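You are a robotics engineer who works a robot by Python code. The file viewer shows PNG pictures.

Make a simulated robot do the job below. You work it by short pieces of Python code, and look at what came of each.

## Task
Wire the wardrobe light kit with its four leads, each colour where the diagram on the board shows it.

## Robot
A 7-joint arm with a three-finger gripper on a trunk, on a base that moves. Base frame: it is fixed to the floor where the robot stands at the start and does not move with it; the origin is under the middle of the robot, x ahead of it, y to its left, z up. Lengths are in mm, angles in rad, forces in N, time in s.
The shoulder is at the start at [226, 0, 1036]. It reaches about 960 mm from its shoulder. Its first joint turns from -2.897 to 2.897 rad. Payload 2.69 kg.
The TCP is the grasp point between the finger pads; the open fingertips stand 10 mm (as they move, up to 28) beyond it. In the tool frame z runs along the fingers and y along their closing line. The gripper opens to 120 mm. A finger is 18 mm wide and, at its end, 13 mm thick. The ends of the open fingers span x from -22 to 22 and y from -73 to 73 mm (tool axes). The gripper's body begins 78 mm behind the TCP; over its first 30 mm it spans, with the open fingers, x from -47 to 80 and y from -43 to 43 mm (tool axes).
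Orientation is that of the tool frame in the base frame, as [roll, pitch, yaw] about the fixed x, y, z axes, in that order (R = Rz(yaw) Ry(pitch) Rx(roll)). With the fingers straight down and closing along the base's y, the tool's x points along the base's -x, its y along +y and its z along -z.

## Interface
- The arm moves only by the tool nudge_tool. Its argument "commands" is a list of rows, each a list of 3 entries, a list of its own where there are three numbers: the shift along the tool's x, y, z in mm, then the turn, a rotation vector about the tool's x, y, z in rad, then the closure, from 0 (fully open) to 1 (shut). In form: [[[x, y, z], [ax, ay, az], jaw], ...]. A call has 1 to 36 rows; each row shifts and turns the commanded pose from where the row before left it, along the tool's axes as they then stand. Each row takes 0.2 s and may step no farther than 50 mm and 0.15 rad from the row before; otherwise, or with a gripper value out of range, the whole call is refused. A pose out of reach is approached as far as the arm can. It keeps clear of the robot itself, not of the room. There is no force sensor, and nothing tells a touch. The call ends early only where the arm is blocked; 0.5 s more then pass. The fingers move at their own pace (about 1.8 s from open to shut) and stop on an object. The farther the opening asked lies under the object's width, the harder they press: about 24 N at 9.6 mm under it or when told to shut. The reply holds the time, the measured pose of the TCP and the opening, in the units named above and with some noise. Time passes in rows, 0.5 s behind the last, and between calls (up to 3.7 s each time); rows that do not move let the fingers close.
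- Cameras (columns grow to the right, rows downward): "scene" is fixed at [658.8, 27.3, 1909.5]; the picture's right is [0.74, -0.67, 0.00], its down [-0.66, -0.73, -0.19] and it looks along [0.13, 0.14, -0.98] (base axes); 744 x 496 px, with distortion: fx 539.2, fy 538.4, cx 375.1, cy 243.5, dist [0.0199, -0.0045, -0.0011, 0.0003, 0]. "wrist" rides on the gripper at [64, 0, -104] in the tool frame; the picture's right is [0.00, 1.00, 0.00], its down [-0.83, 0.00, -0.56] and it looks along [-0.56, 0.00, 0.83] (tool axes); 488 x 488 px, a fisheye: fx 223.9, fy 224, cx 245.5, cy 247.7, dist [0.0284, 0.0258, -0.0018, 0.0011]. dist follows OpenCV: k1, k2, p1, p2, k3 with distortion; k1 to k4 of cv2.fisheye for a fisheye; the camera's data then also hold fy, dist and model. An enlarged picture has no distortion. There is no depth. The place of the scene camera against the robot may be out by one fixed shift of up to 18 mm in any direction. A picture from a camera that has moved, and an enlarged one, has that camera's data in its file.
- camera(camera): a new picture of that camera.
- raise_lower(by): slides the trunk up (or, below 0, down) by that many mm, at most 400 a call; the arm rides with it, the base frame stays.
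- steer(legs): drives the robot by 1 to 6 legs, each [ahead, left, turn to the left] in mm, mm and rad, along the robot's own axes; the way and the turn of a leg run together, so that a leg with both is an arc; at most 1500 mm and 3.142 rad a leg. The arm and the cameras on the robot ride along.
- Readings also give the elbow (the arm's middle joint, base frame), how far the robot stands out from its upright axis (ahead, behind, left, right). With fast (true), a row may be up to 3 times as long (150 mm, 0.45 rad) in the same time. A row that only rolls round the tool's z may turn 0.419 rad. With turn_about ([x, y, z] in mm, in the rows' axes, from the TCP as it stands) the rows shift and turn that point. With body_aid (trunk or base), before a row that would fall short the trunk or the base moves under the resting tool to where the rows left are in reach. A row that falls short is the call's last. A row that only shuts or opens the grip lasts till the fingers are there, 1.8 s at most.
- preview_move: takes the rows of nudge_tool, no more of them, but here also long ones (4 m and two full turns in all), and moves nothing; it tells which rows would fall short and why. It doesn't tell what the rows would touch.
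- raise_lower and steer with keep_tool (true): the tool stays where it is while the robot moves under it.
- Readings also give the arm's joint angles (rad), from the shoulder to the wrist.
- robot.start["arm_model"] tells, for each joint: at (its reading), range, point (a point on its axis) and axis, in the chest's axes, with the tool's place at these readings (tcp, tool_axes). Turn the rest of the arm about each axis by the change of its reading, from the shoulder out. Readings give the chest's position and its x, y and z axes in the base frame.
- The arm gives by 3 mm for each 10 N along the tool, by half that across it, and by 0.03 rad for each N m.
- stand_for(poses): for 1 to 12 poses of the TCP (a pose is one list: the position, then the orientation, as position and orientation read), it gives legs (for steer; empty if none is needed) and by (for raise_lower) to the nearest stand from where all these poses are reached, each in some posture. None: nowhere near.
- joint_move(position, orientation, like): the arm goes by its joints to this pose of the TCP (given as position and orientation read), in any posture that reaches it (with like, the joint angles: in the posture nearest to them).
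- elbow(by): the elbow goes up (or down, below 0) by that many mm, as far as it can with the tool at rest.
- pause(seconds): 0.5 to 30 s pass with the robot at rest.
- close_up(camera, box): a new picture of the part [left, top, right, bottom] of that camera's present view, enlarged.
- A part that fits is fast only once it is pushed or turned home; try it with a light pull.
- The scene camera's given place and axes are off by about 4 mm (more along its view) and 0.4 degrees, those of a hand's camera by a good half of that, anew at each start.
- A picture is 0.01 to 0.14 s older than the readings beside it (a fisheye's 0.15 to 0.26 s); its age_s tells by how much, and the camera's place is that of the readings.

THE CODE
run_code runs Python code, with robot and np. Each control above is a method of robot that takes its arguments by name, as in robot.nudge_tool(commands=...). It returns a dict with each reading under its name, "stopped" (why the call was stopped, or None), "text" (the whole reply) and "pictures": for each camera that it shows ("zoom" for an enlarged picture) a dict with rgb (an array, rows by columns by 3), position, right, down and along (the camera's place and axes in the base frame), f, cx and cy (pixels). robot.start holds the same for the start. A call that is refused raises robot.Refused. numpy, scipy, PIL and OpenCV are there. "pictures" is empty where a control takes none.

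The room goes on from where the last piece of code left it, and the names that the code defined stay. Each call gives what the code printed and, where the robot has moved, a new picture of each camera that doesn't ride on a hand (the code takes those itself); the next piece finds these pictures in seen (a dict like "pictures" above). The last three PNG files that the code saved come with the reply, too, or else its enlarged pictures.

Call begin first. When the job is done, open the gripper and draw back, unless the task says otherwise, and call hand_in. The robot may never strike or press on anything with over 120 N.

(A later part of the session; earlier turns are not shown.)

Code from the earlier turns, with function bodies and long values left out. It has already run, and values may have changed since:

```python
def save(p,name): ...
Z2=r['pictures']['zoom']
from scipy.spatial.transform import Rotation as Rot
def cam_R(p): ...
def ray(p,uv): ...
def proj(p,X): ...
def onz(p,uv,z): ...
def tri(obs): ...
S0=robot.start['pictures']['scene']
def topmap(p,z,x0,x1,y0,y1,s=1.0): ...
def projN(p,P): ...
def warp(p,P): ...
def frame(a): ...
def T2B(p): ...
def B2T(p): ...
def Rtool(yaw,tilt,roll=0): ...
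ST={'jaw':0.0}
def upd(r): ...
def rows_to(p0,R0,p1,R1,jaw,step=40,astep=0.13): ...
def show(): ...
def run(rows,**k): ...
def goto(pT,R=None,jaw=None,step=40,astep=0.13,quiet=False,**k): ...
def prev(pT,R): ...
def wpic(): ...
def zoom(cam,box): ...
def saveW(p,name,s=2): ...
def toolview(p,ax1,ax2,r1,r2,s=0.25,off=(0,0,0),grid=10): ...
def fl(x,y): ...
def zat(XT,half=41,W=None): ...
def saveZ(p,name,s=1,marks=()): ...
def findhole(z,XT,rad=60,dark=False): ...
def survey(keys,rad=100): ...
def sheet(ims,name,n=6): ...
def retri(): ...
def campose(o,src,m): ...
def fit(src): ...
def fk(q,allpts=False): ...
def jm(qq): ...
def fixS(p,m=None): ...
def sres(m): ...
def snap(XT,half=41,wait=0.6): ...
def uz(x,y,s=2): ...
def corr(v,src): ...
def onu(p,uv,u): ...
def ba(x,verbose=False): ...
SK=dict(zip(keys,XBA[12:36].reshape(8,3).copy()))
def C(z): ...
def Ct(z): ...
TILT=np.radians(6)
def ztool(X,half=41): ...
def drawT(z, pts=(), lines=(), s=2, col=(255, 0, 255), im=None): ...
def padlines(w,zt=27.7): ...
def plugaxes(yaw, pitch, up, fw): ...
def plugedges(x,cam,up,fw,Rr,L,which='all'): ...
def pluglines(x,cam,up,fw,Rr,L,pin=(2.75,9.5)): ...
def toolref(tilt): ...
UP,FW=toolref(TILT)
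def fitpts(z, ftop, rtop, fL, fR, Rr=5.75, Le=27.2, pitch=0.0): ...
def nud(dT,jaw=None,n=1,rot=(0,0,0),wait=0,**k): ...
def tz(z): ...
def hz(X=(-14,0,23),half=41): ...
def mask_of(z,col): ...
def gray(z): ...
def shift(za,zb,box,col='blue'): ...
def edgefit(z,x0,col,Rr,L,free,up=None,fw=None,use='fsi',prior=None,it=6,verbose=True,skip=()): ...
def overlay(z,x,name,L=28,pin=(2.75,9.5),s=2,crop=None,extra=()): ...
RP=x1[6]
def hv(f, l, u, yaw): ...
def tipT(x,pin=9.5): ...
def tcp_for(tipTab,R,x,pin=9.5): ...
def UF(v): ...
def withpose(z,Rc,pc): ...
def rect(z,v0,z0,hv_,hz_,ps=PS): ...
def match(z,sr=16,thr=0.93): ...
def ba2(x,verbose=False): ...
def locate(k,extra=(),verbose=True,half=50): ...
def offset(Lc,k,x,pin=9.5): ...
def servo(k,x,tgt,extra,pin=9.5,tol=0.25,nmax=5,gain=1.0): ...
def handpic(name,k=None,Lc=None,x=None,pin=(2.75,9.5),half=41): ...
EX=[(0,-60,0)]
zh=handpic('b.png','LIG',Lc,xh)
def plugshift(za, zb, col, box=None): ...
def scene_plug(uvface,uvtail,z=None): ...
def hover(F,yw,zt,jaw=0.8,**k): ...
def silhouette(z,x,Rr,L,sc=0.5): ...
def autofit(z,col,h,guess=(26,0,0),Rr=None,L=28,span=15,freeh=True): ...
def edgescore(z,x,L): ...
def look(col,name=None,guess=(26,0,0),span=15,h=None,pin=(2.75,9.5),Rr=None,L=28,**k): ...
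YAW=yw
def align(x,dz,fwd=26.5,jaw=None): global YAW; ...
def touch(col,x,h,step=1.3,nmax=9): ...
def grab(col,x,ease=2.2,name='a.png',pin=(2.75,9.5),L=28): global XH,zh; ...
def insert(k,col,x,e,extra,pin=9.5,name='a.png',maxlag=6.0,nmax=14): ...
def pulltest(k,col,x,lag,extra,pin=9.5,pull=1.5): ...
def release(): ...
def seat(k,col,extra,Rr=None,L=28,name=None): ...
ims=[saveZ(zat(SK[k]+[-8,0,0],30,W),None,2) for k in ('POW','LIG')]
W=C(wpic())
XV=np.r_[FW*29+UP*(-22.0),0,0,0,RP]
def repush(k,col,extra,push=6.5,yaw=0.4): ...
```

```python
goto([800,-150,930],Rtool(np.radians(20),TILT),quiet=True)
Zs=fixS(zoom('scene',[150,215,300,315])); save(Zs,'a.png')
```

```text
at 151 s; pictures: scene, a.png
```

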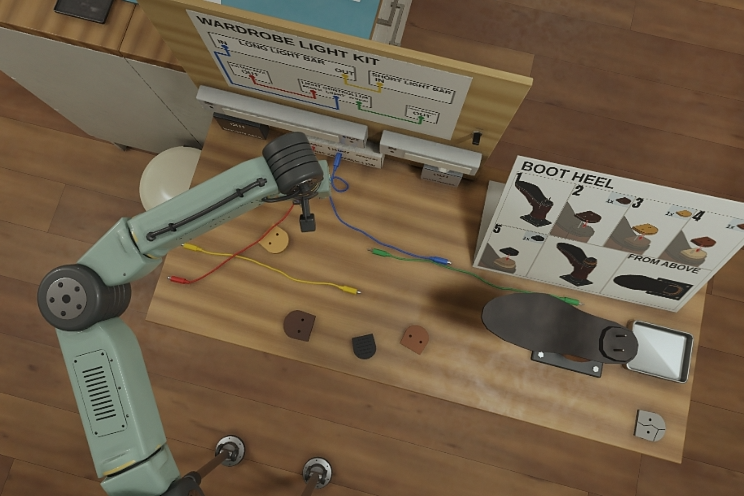

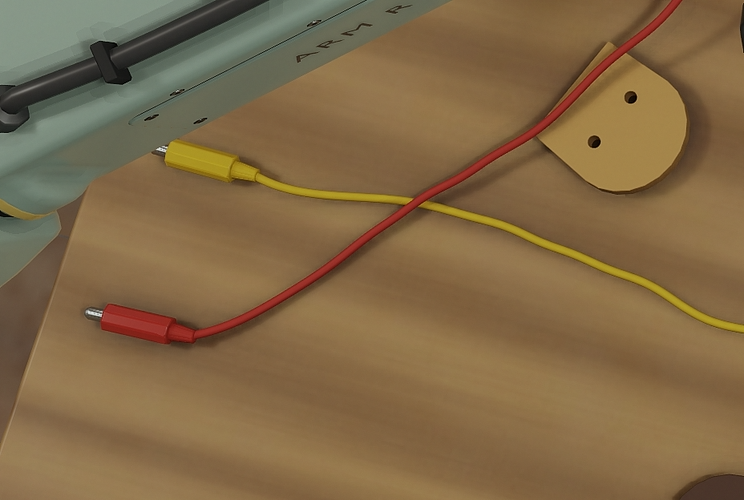

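```python
def approach(col,F,yw,pin=(2.75,9.5),Rr=None,L=28,fwd=26.5):
    global YAW
    hover(F,yw,890,quiet=True); hover(F,yw,835); upd(robot.pause(seconds=0.5)); YAW=yw
    z,x=look(col,freeh=False,Rr=Rr,L=L)
    align(x,817-ST['p'][2],fwd=fwd)
    z,x=look(col,'a.png',freeh=False,span=5,pin=pin,Rr=Rr,L=L); return x
def settle(col,x,pin=(2.75,9.5),Rr=None,L=28,fwd=26.5):
    align(x,813.5-ST['p'][2],jaw=0.86,fwd=fwd); z,x=look(col,freeh=False,span=5,Rr=Rr,L=L)
    z=touch(col,x,None)
    z,x=look(col,'b.png',h=-23.6,freeh=False,span=5,pin=pin,Rr=Rr,L=L); return x
F,yw=scene_plug((104,316),(168,330),Zs); print(F,np.degrees(yw))
goto([680,0,930],Rtool(np.radians(60),TILT),quiet=True)
prev([F[0],F[1]-26,812],Rtool(yw,TILT))
x=approach('red',F,yw)
x=settle('red',x)
```

```text
[587.99 109.69 786.3 ] 92.178455749988
every row is in reach
T [588.05  83.55 834.7 ] open 23.7 q [-1.48  1.63  1.51  2.17 -1.58 -1.67 -2.29] elbowT [ 290.8   258.15 1061.5 ] stopped None t 154.8
  err [-0.93 -0.15 -0.3 ] [-0.014, -0.0033, -0.0038]
  plug fwd 24.96 left -1.26 h -48.70 (expected -48.70) yaw -0.96 roll -17.6 score 4.0
  plug fwd 27.00 left -0.47 h -32.20 (expected -32.20) yaw -0.07 roll -16.5 score 4.1
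  plug fwd 25.53 left 0.73 h -26.80 (expected -26.80) yaw 0.48 roll 23.9 score 4.3
   down 0 [-1.63 -0.6 ] 0.996 812.4 -198.7
   down 1 [7.57 3.74] 0.996 812.6 -198.7
   down 2 [0.39 5.3 ] 0.996 811.0 -198.7
   down 3 [-0.64  2.45] 0.996 810.7 -198.7
   down 4 [-0.26  0.37] 0.997 810.6 -198.7
   down 5 [-0.14  0.32] 0.998 810.6 -198.7
  plug fwd 25.08 left 1.45 h -23.60 (expected -23.60) yaw 0.54 roll 26.0 score 4.3
at 162 s; pictures: scene, a.png, b.png
```

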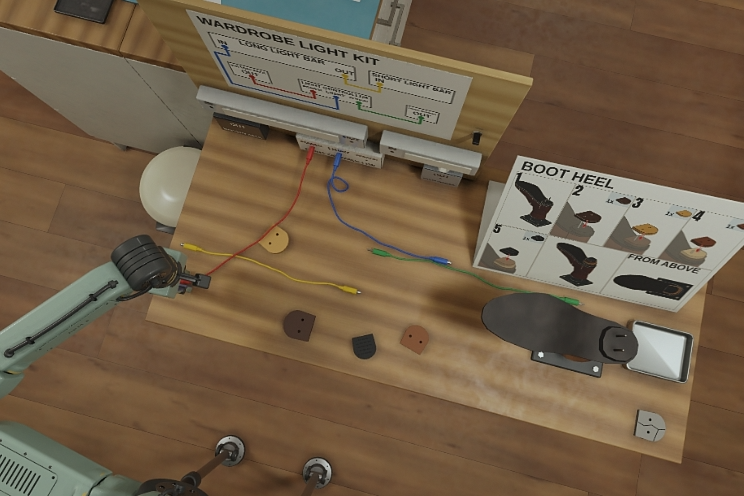

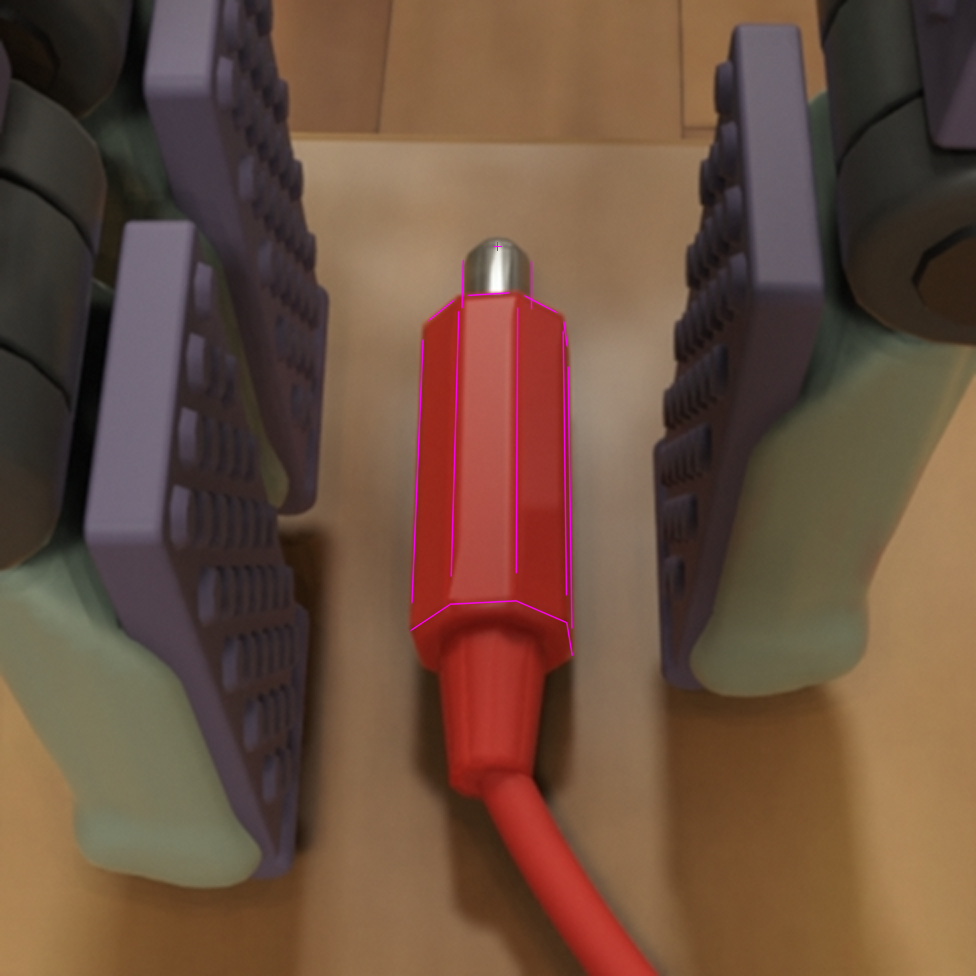

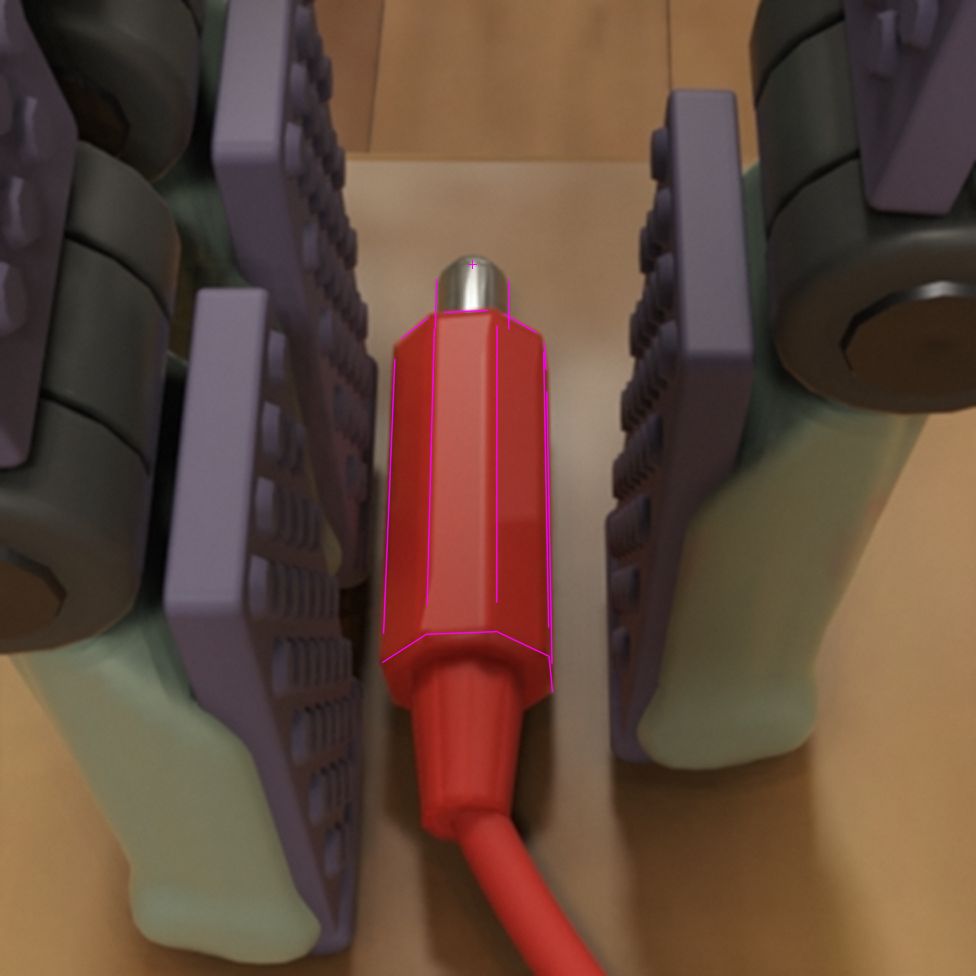

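```python
def retouch(col,x,pin=(2.75,9.5),Rr=None,L=28,fwd=26.8):
    nud([0,0,4.5],wait=1); align(x,0,fwd=fwd); z,x=look(col,freeh=False,span=5,Rr=Rr,L=L,h=-25.3)
    touch(col,x,None); z,x=look(col,'b.png',h=-23.6,freeh=False,span=5,pin=pin,Rr=Rr,L=L); return x
x=retouch('red',x)
if 25.9<np.dot(x[:3],FW)<28.5 and abs(x[1])<1.6: xh=grab('red',x)
```

```text
plug fwd 25.85 left -0.35 h -25.30 (expected -25.30) yaw 0.38 roll -19.0 score 4.3
   down 0 [0.54 4.7 ] 0.996 809.6 -198.7
   down 1 [2.19 9.83] 0.999 809.2 -198.7
   down 2 [-1.69 -0.93] 0.998 809.1 -198.7
   down 3 [-0.15  0.27] 0.999 809.1 -198.7
  plug fwd 27.19 left -0.15 h -23.60 (expected -23.60) yaw 0.48 roll 23.9 score 4.1
  on closing [0.88 0.38] 0.9943618774414062 open 11.9
  after lift [0.87 0.39] 0.993243396282196 open 11.9
fit face [-24.62  -0.04  26.31] h -23.6 fwd 27.23 yaw/pitch/roll [ 0.17  0.   24.82] R 5.872 mad 0.3
at 169 s; pictures: scene, b.png, a.png
```

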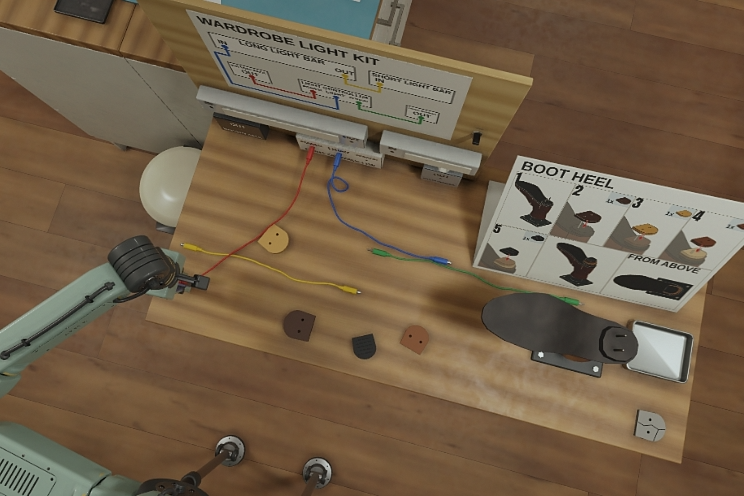

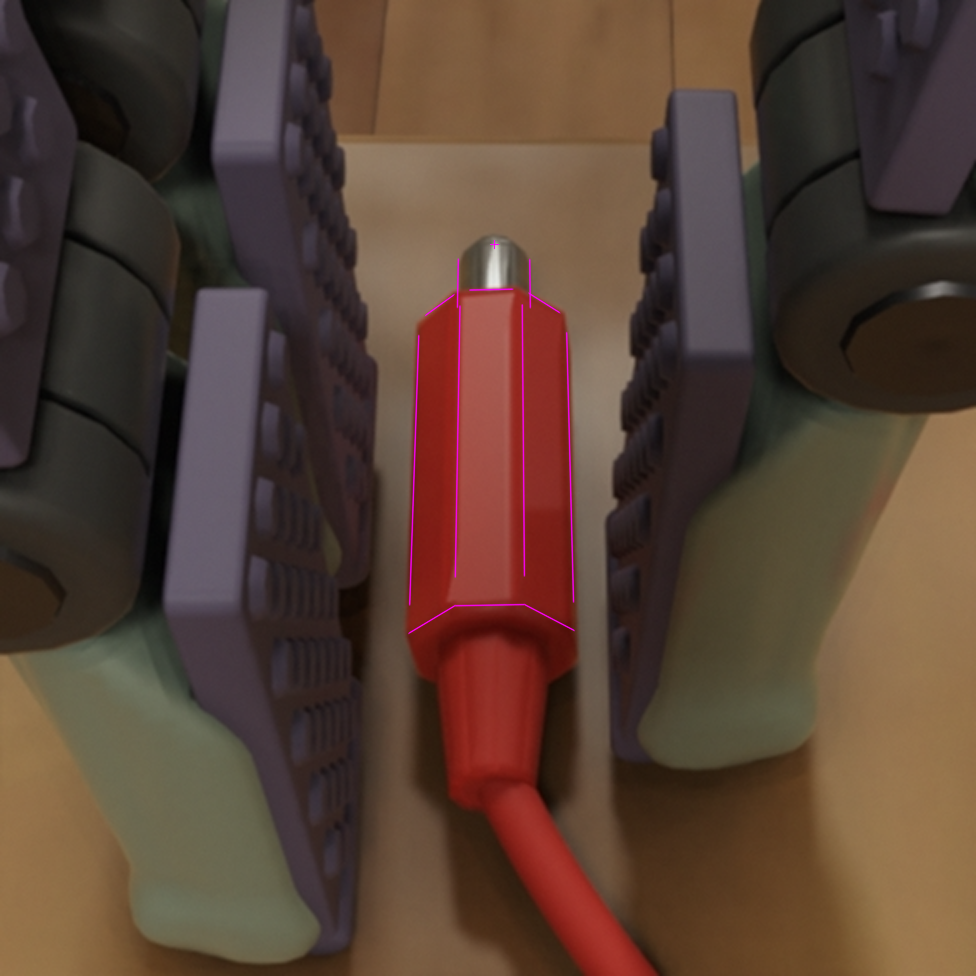

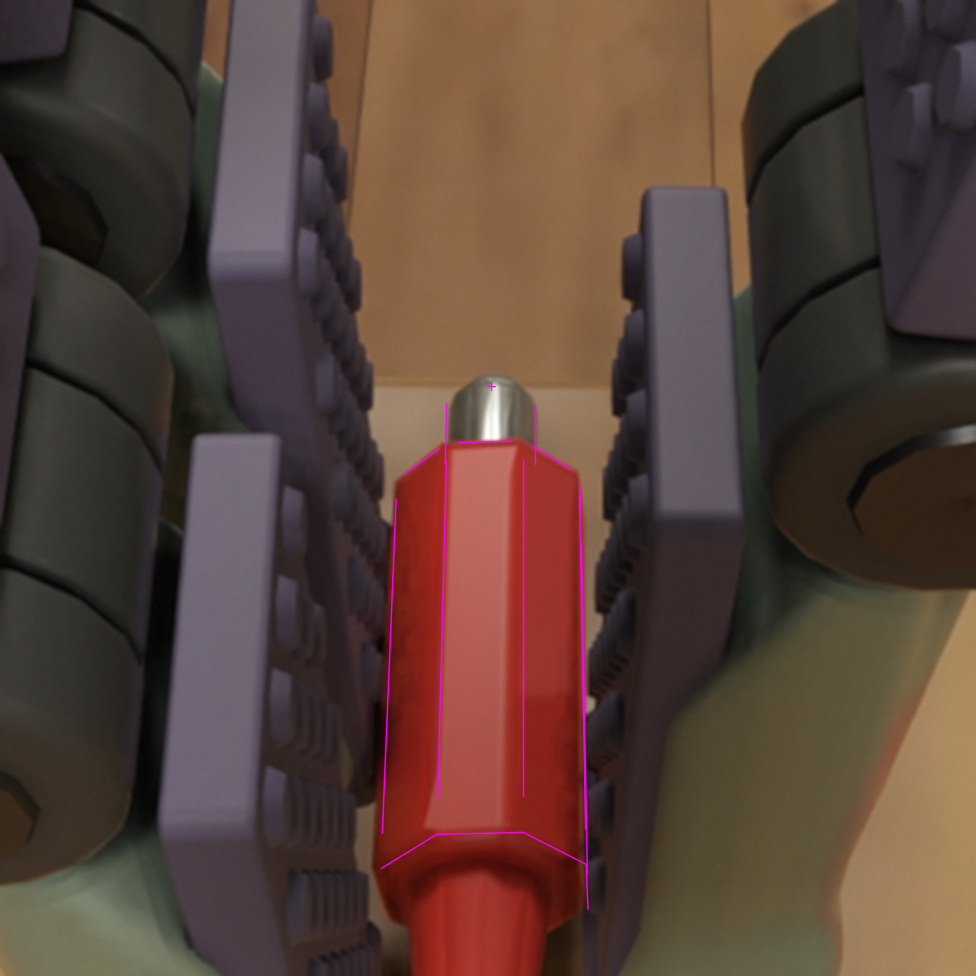

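```python
goto([625,80,900],Rtool(np.radians(85),TILT),step=25,quiet=True)
goto([735,90,940],Rtool(np.radians(45),TILT),step=25,astep=0.1,quiet=True)
Rins=Rtool(np.radians(0.2),TILT)
goto(tcp_for(SK['BAT']+[-35,0,25],Rins,xh),Rins,step=25,astep=0.1)
saveW(wpic(),'a.png')
z=handpic(None); print('plug shift',plugshift(zh,z,'red'))
EXB=[(0,-150,0)]
Lc,e=servo('BAT',xh,[-12,0,0],EXB,nmax=1)
Lc,e=servo('BAT',xh,[-4,0,0],EXB,nmax=3,tol=0.4,gain=0.8)
z=handpic('b.png','BAT',Lc,xh); print('plug shift',plugshift(zh,z,'red'))
```

```text
T [848.93  55.45 877.4 ] open 11.9 q [-0.87  1.63  1.45  1.28 -1.55 -1.61 -0.4 ] elbowT [ 484.27  158.16 1061.  ] stopped None t 174.0
  err [-1.48  1.77 -0.14] [-0.0057, -0.0023, -0.0011]
plug shift (array([-0.19, -0.2 ], dtype=float32), 0.7937935590744019)
  loc n 47 med px 0.09 d [ 0.27 -0.38  0.27] [-2.24 -3.8   1.19] tcp vis-read [ 0.7   1.31 -0.36]
  tip - socket [-35.78   3.43  24.49] axis yaw/pitch deg [ 0.71 -0.01]
  loc n 42 med px 0.06 d [-0.95 -2.28  0.47] [ 1.27 -2.7  -0.12] tcp vis-read [0.36 1.71 1.78]
  tip - socket [-12.04   0.84  -0.36] axis yaw/pitch deg [0.7  0.17]
  loc n 41 med px 0.06 d [-0.96 -2.27  0.46] [ 1.33 -2.68 -0.12] tcp vis-read [0.36 1.71 1.77]
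  tip - socket [-12.04   0.84  -0.36] axis yaw/pitch deg [0.7  0.17]
  loc n 38 med px 0.06 d [-1.6   0.65  0.71] [ 1.61 -2.51 -0.2 ] tcp vis-read [-0.86  2.37  0.14]
  tip - socket [-5.52 -0.61  0.02] axis yaw/pitch deg [0.66 0.19]
  loc n 37 med px 0.05 d [-1.43 -0.7   0.27] [ 1.88 -1.25 -0.05] tcp vis-read [-0.5   2.13  1.39]
  tip - socket [-3.54  0.03  0.96] axis yaw/pitch deg [0.7  0.18]
  loc n 36 med px 0.05 d [-0.26 -0.34  0.93] [ 2.72 -3.85  0.06] tcp vis-read [-0.38  1.24 -0.57]
  tip - socket [-3.59 -0.04 -0.2 ] axis yaw/pitch deg [0.7  0.18]
plug shift (array([0.35, 0.21], dtype=float32), 0.8300356864929199)
at 178 s; pictures: scene, a.png, b.png
```

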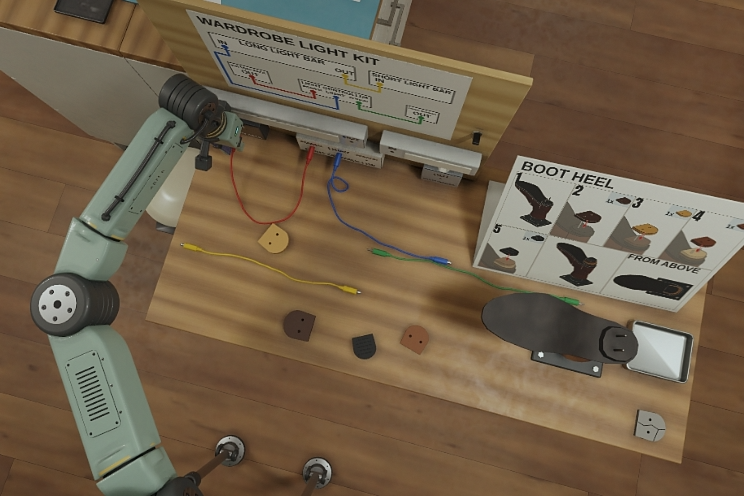

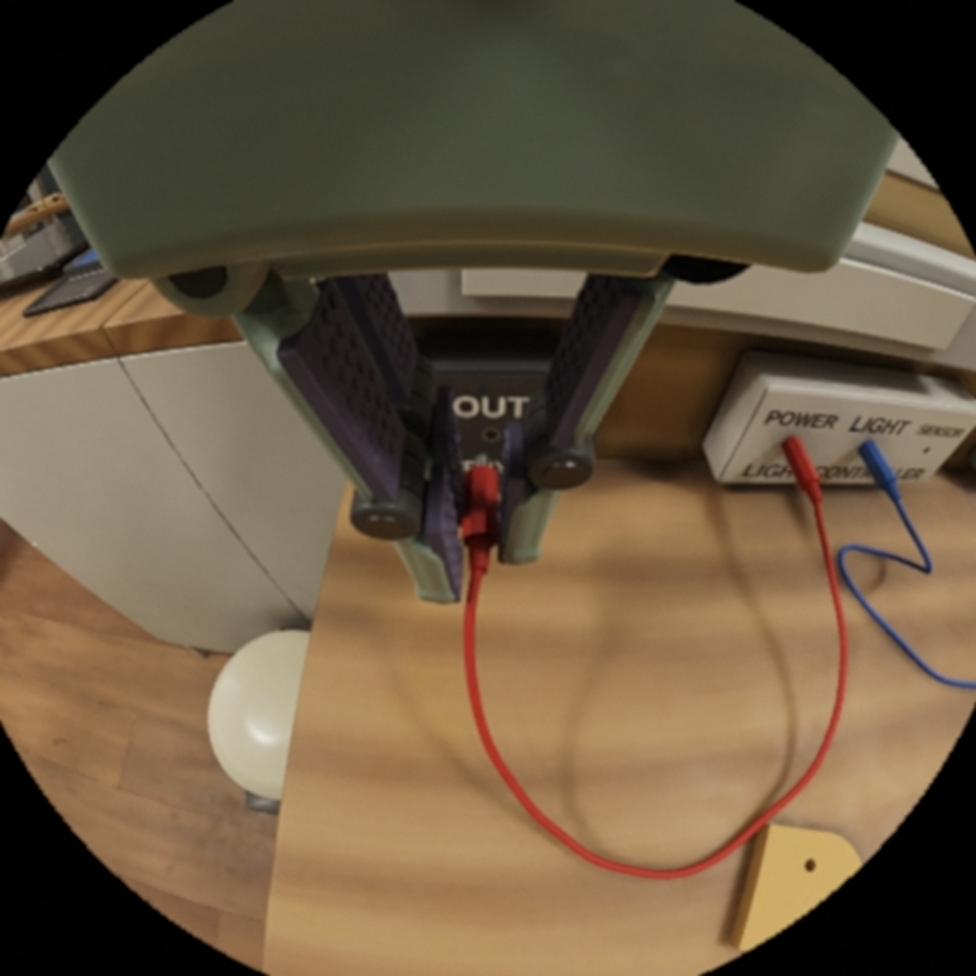

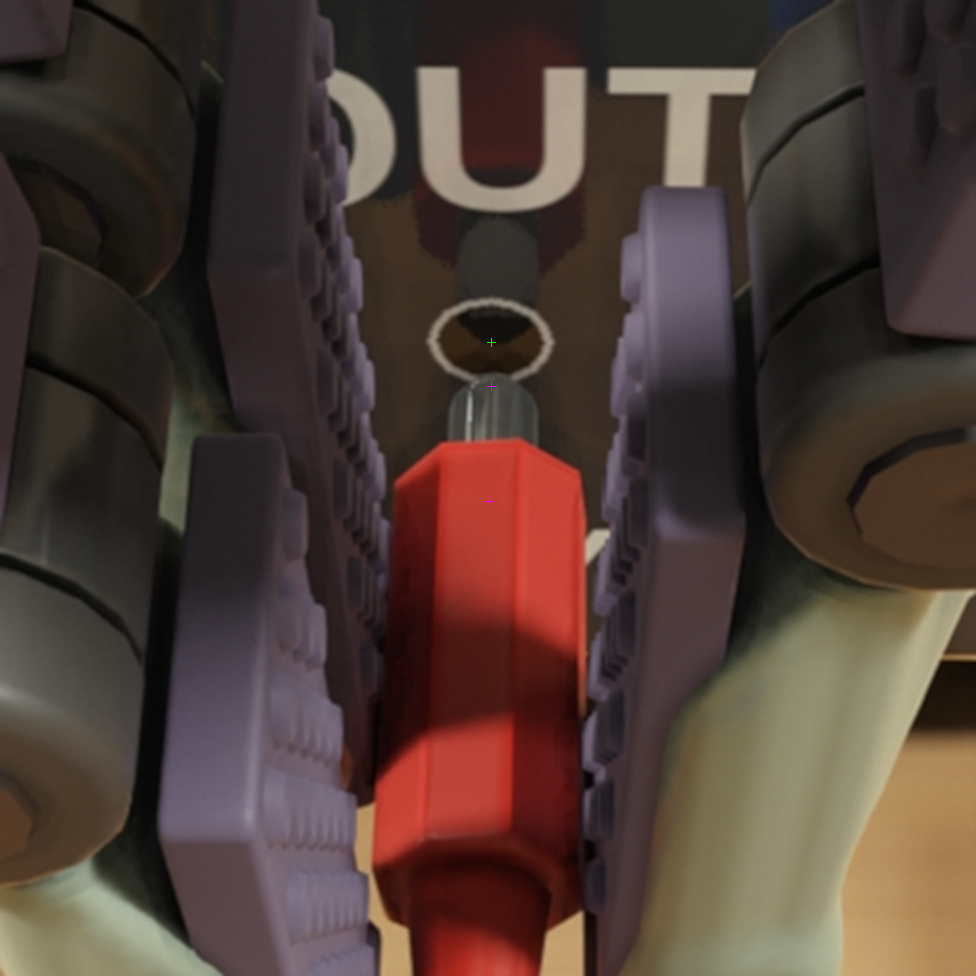

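```python
e,lag=insert('BAT','red',xh,e-[0,0,0.3],EXB)
```

```text
tip - socket [-1.62 -0.22  0.89] axis yaw/pitch deg [0.7  0.21]
   step 0 lag 0.3 plug px [0.13 0.05] 0.997 n 35 None
  tip - socket [0.58 0.45 0.12] axis yaw/pitch deg [0.81 0.12]
   step 1 lag 0.4 plug px [-1.12  2.87] 0.993 n 35 None
  tip - socket [1.61 0.49 0.19] axis yaw/pitch deg [ 0.65 -0.01]
   step 2 lag 1.7 plug px [-1.17  2.91] 0.993 n 36 None
  tip - socket [3.03 0.52 0.19] axis yaw/pitch deg [ 0.67 -0.01]
   step 3 lag 2.6 plug px [-1.14  2.85] 0.992 n 34 None
  tip - socket [4.18 0.54 0.22] axis yaw/pitch deg [ 0.65 -0.35]
   step 4 lag 3.7 plug px [-1.51  2.93] 0.99 n 34 None
  tip - socket [7.   0.45 0.26] axis yaw/pitch deg [ 0.77 -0.22]
   step 5 lag 3.2 plug px [-1.4   3.27] 0.966 n 35 None
  tip - socket [8.67 0.44 0.34] axis yaw/pitch deg [ 0.69 -0.26]
   step 6 lag 3.8 plug px [-1.59  4.31] 0.877 n 34 None
  tip - socket [8.71 0.42 0.26] axis yaw/pitch deg [ 0.68 -0.56]
   step 7 lag 5.3 plug px [-1.98  4.72] 0.843 n 33 None
bottomed
at 185 s; pictures: scene, a.png
```

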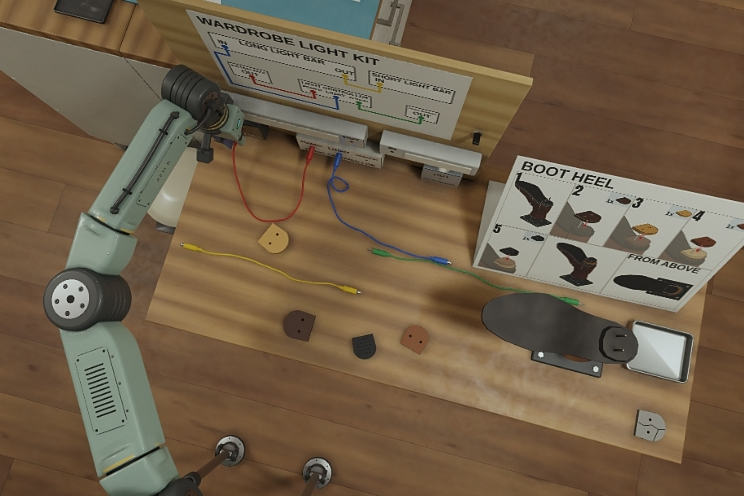

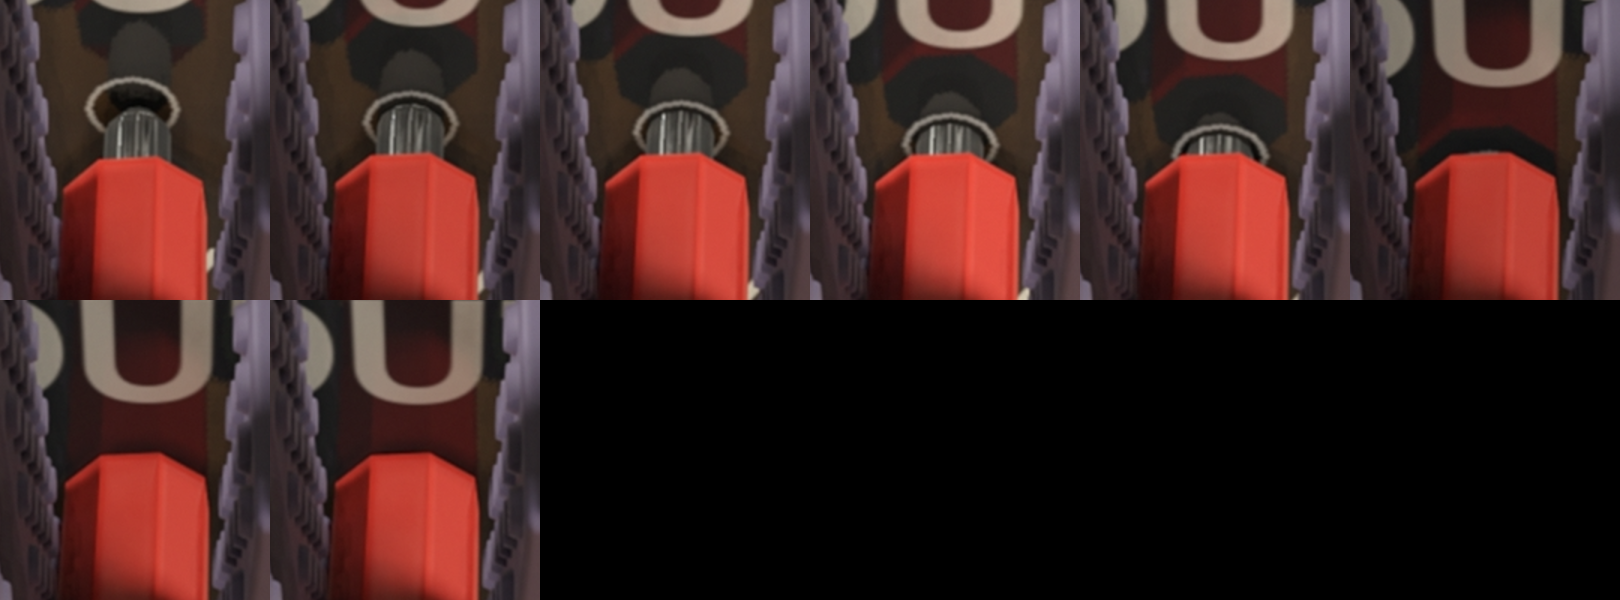

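```python
m=pulltest('BAT','red',xh,lag,EXB,pull=2.0)
if m>-0.5:
    release(); seat('BAT','red',EXB,name='a.png')
    goto([820,30,920],Rtool(0,TILT),quiet=True)
    Zs=fixS(zoom('scene',[355,215,479,298])); save(Zs,'b.png')
```

```text
tip - socket [8.72 0.41 0.25] axis yaw/pitch deg [ 0.67 -0.56]
  tip - socket [8.56 0.41 0.37] axis yaw/pitch deg [0.79 0.65]
  pull: hand moved -0.16 plug px [ 0.35 -0.12]
T [871.92  52.2  873.  ] open 23.7 q [-0.8   1.64  1.46  1.17 -1.55 -1.6  -0.36] elbowT [ 499.28  145.67 1059.7 ] stopped None t 190.0
  loc n 41 med px 0.05 d [-0.39 -0.39  0.09] [ 2.48 -3.23 -0.85] tcp vis-read [-0.75  1.12  0.41]
  seat BAT [0.46 0.2  0.  ] roll -5.89886612161798
at 191 s; pictures: scene, a.png, b.png
```

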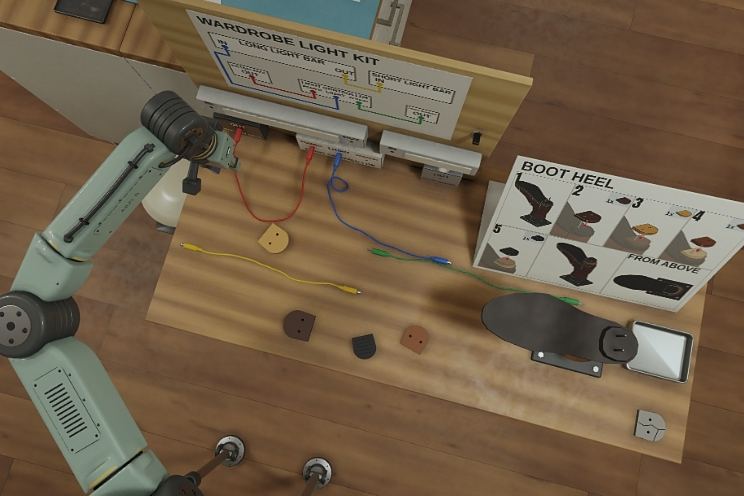

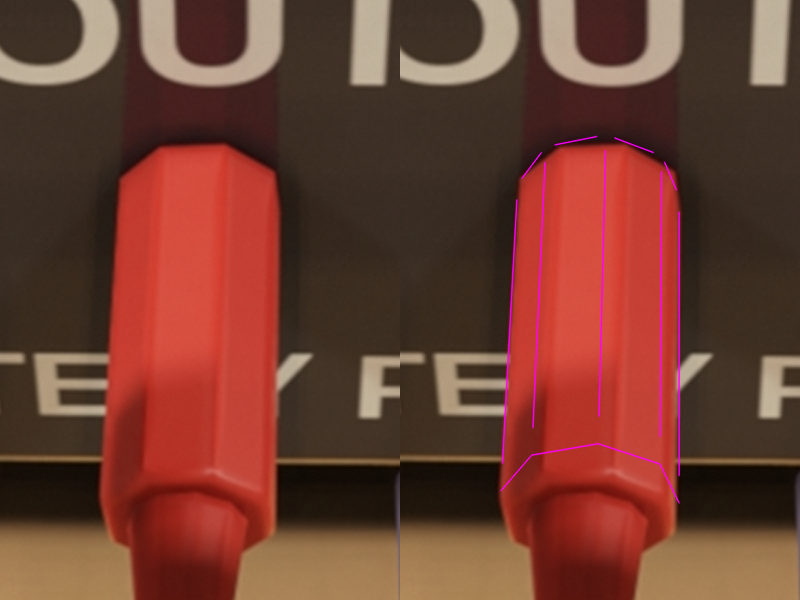

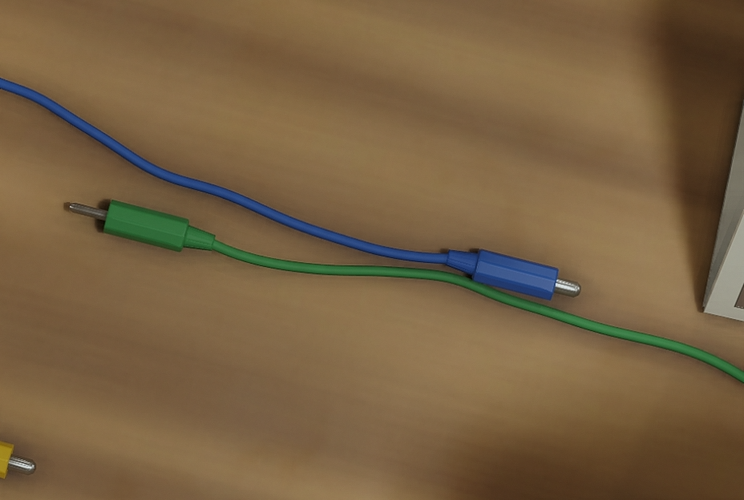

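```python
F,yw=scene_plug((556,283),(476,265),Zs); print('blue',F,np.degrees(yw)); FB,ywB=F,yw
print('green',scene_plug((107,215),(186,235),Zs))
goto([760,-200,950],Rtool(np.radians(-45),TILT),quiet=True)
goto([760,-320,930],Rtool(np.radians(-90),TILT),jaw=0.3)
upd(robot.pause(seconds=1.0)); W5=C(wpic()); saveW(W5,'a.png')
```

```text
blue [ 762.71 -434.48  786.3 ] -88.498820274193
green (array([ 747.25, -278.27,  786.3 ]), np.float64(1.5704332718821534))
T [ 757.28 -322.09  927.7 ] open 83.3 q [-0.36  1.67  1.35  1.47 -1.7  -1.7   0.44] elbowT [ 570.1     1.55 1077.3 ] stopped None t 194.8
  err [-2.72 -2.09 -2.3 ] [-0.0016, -0.0003, -0.0002]
at 196 s; pictures: scene, a.png
```

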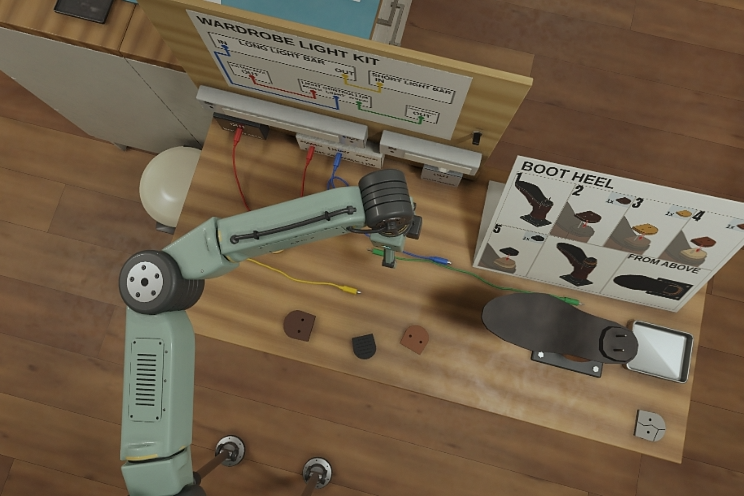

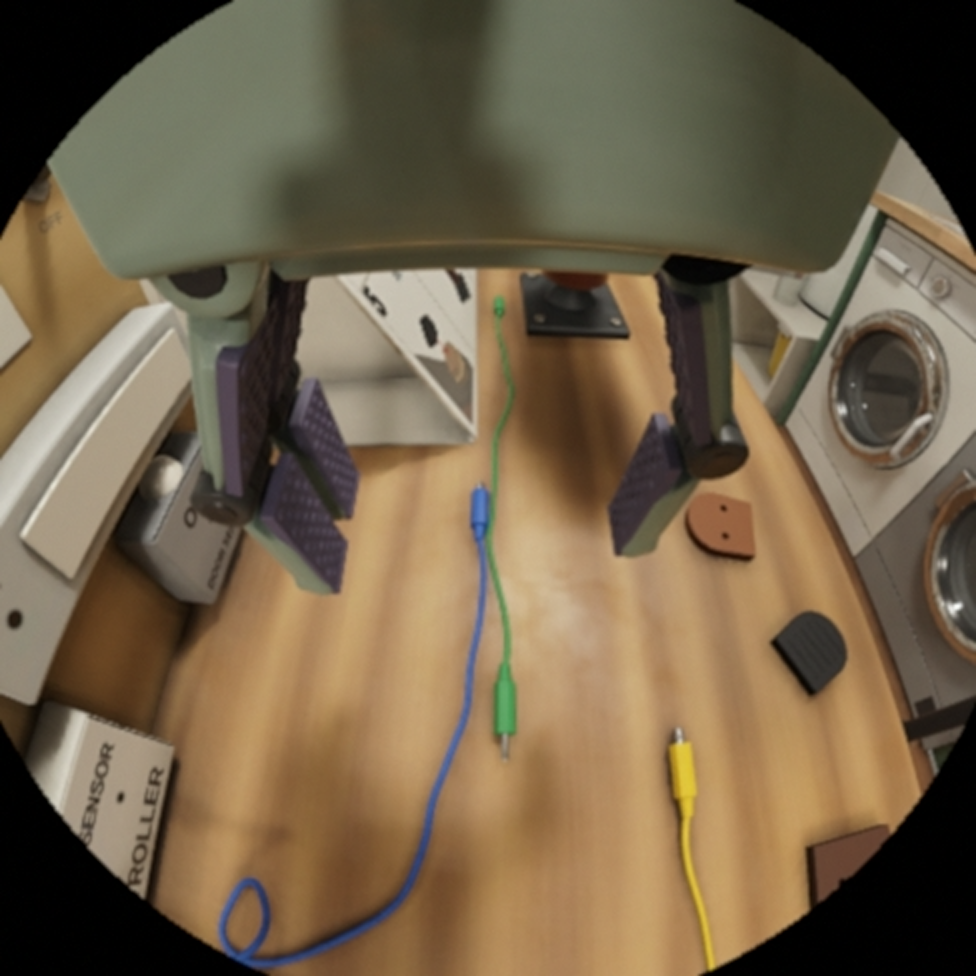

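```python
print('switch',onu(fixS(Z2),(680,140),949),onu(fixS(Z2),(672,195),925),'toe',[B2T(onz(fixS(S0),(482,318),z_)) for z_ in (900,950,1000)])
hover(FB,ywB,880,jaw=0.8,quiet=True); hover(FB,ywB,835); YAW=ywB; upd(robot.pause(seconds=0.5))
z,x=look('blue',freeh=False)
align(x,819-ST['p'][2],fwd=16)
z,x=look('blue','a.png',guess=(16,0,0),freeh=False,span=5); show()
```

```text
switch [ 949.   -411.24 1022.95] [ 925.   -412.04 1031.89] toe [array([ 656.4 , -507.81,  900.  ]), array([ 651.48, -498.98,  950.  ]), array([ 646.56, -490.16, 1000.  ])]
T [ 761.32 -408.85  837.5 ] open 23.6 q [-0.16  1.59  1.48  1.35 -1.61 -1.56  0.37] elbowT [ 583.69  -66.47 1037.3 ] stopped None t 197.7
  err [-0.71 -0.36  2.5 ] [-0.0022, -0.0093, -0.006]
  plug fwd 24.40 left -0.54 h -51.00 (expected -51.00) yaw -2.23 roll 4.8 score 4.1
  plug fwd 16.02 left 0.27 h -31.70 (expected -31.70) yaw 0.36 roll 2.9 score 3.9
T [ 761.22 -417.39  817.9 ] open 23.6 q [-0.14  1.55  1.5   1.33 -1.58 -1.52  0.41] elbowT [ 588.25  -75.2  1034.3 ] stopped None t 199.2
at 199 s; pictures: scene, a.png
```

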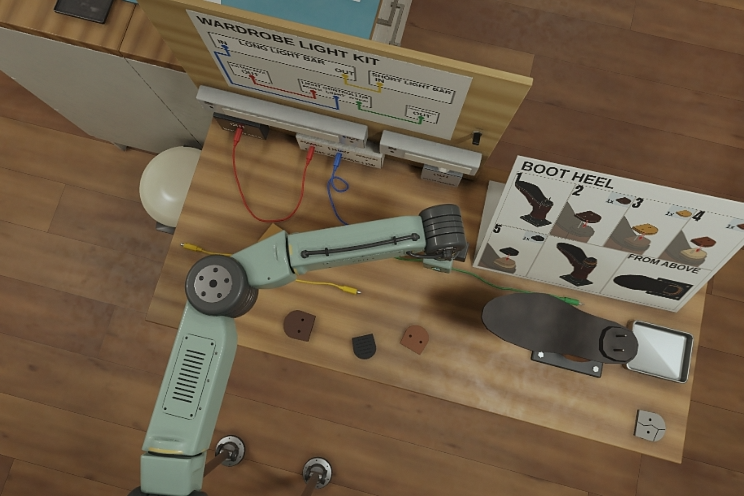

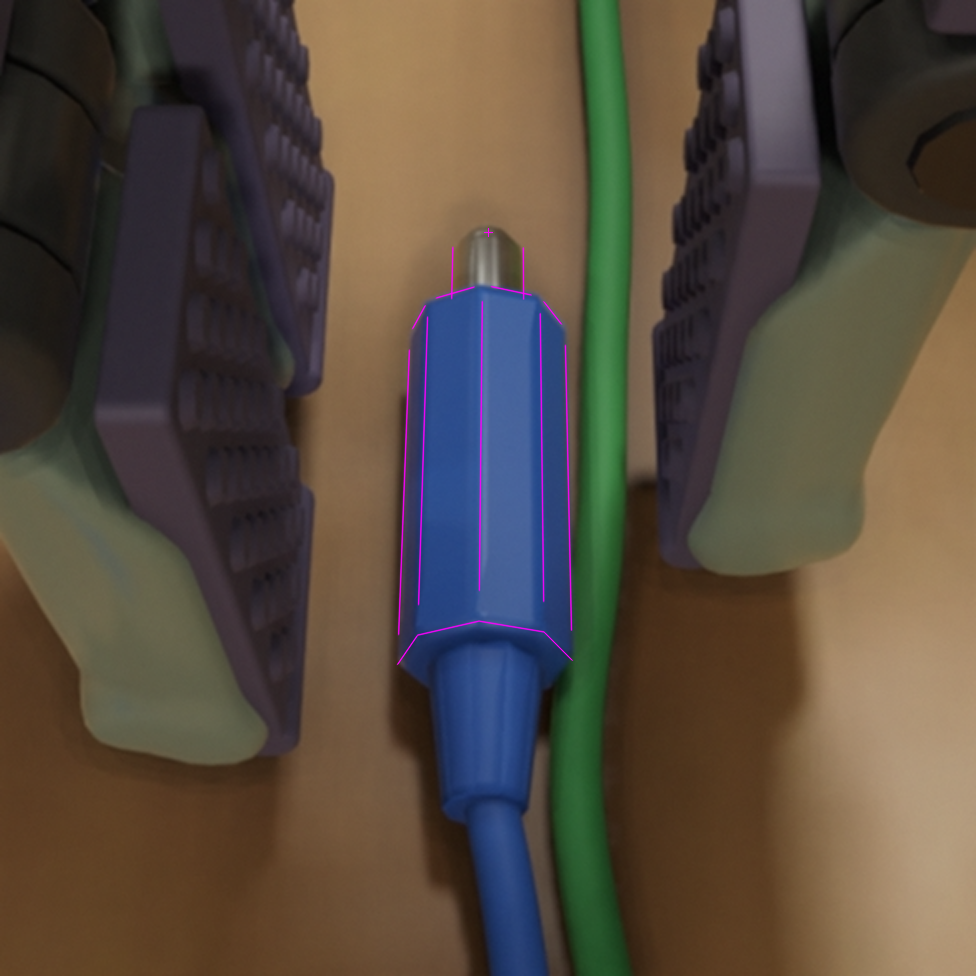

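```python
nud(hv(0,0,1,YAW),rot=(0,np.radians(6)*np.sign(Rot.from_matrix(Rtool(0,TILT).T@Rtool(0,0)).as_rotvec()[1]),0),n=2,wait=3); show()
print(np.degrees(Rot.from_matrix(Rtool(YAW,0).T@ST['R']).as_rotvec()))
UP,FW=toolref(0)
z,x=look('blue',guess=(16,0,0),span=5)
align(x,-(-28.0-np.dot(x[:3],UP)),fwd=14.5)
for i in range(3):
    z,x=look('blue','a.png',guess=(14.5,0,0),span=5); h=np.dot(x[:3],UP)
    if abs(h+25.4)<0.35: break
    nud([0,0,(h+25.4)*0.85],wait=3)
z,x=look('blue','a.png',guess=(14.5,0,0),span=5); show()
```

```text
T [ 761.42 -418.    819.5 ] open 23.6 q [-0.08  1.58  1.54  1.26 -1.57 -1.6   0.41] elbowT [ 588.69  -99.66 1042.9 ] stopped None t 200.3
[-0.03 -0.52 -0.11]
  plug fwd 16.18 left -0.02 h -32.83 (expected -33.30) yaw 0.18 roll 2.9 score 4.0
  plug fwd 14.80 left 0.22 h -27.60 (expected -27.70) yaw 0.23 roll 2.4 score 4.0
  plug fwd 14.45 left 0.82 h -25.98 (expected -25.40) yaw 0.22 roll 2.4 score 4.1
  plug fwd 14.43 left 0.93 h -26.11 (expected -25.50) yaw 0.32 roll 2.6 score 3.9
  plug fwd 14.46 left 0.90 h -25.10 (expected -26.10) yaw 0.27 roll 2.4 score 3.8
T [ 760.63 -420.11  812.3 ] open 23.6 q [-0.07  1.57  1.54  1.26 -1.56 -1.59  0.41] elbowT [ 589.53  -99.49 1038.3 ] stopped None t 203.9
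at 204 s; pictures: scene, a.png
```

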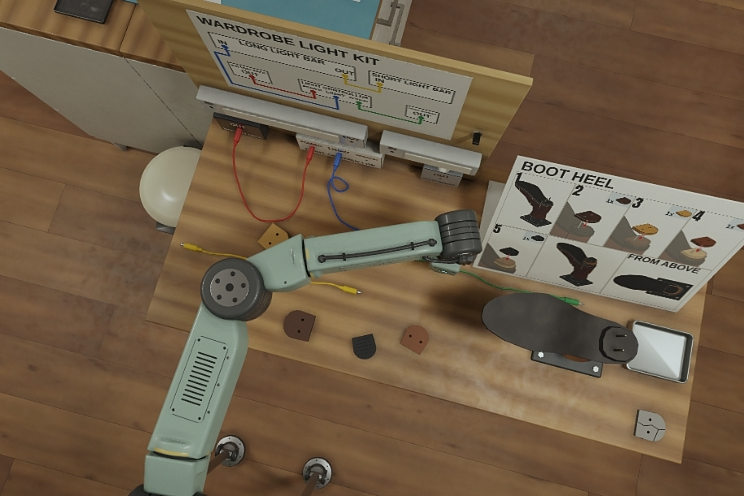

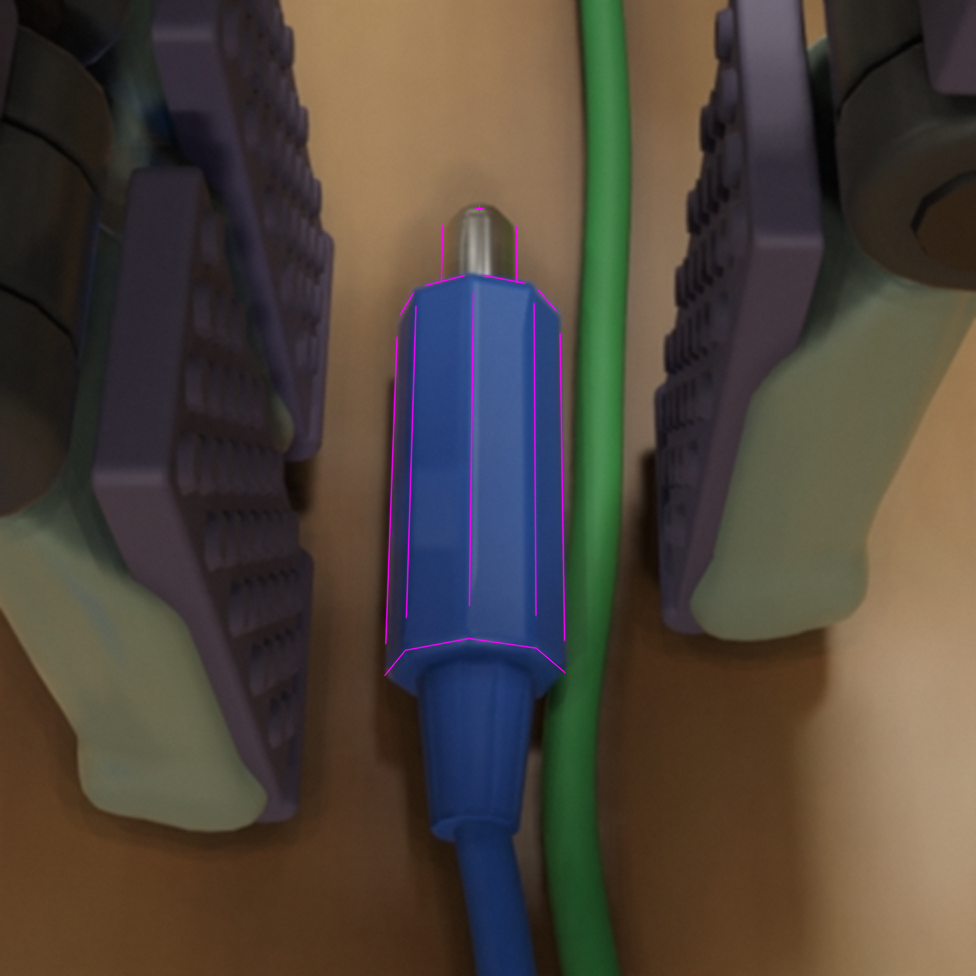

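```python
nud(hv(0,1.5,0.3,YAW),wait=2)
nud([0,0,0],jaw=1.0,wait=3); print(ST['r']['opening'])
a=saveZ(hz((-2,0,26),50),None,1)
nud([0,0,10],n=2,wait=3); print(ST['r']['opening'])
b=saveZ(hz((-2,0,26),50),None,1); sheet([a,b],'a.png',2)
```

```text
11.6
11.6
at 207 s; pictures: scene, a.png
```

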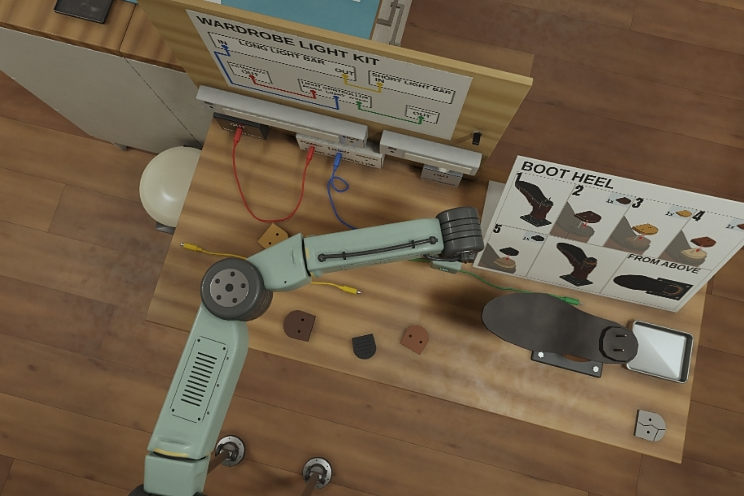

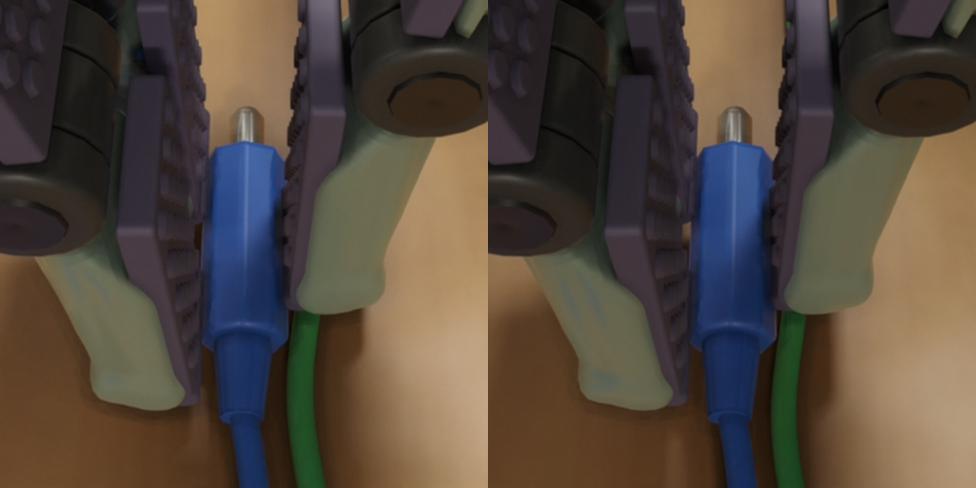

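```python
nud([50,12,6],n=4); nud([0,0,-15.6],n=3,wait=2); show()
nud([0,0,0],jaw=0.8,wait=3); nud([0,0,22],n=2,wait=2)
z,x=look('blue',guess=(14.5,0,0),span=10,freeh=False)
F=B2T(ST['p']+ST['R']@x[:3]); yw=YAW+x[3]; print(F,np.degrees(yw))
UP,FW=toolref(TILT)
hover(F,yw,836); YAW=yw; upd(robot.pause(seconds=0.5))
z,x=look('blue',freeh=False); align(x,817-ST['p'][2]); z,x=look('blue','a.png',freeh=False,span=5)
```

```text
T [ 814.09 -406.29  812.7 ] open 11.6 q [-0.01  1.59  1.55  1.02 -1.58 -1.6   0.58] elbowT [ 590.82 -122.12 1039.  ] stopped None t 209.4
  plug fwd 13.97 left 2.68 h -48.70 (expected -48.70) yaw 14.23 roll -0.5 score 4.2
[ 815.24 -420.83  786.34] -76.50391127876445
T [ 809.79 -395.33  835.4 ] open 24.3 q [-0.12  1.58  1.49  1.17 -1.57 -1.55  0.3 ] elbowT [ 590.26  -81.43 1042.8 ] stopped None t 212.9
  err [ 0.62  0.21 -0.6 ] [-0.0036, 0.0007, 0.0003]
  plug fwd 26.92 left -1.13 h -51.20 (expected -51.20) yaw -0.19 roll 0.2 score 4.0
  plug fwd 24.60 left 0.96 h -29.50 (expected -29.50) yaw 0.22 roll -2.1 score 4.2
at 215 s; pictures: scene, a.png
```

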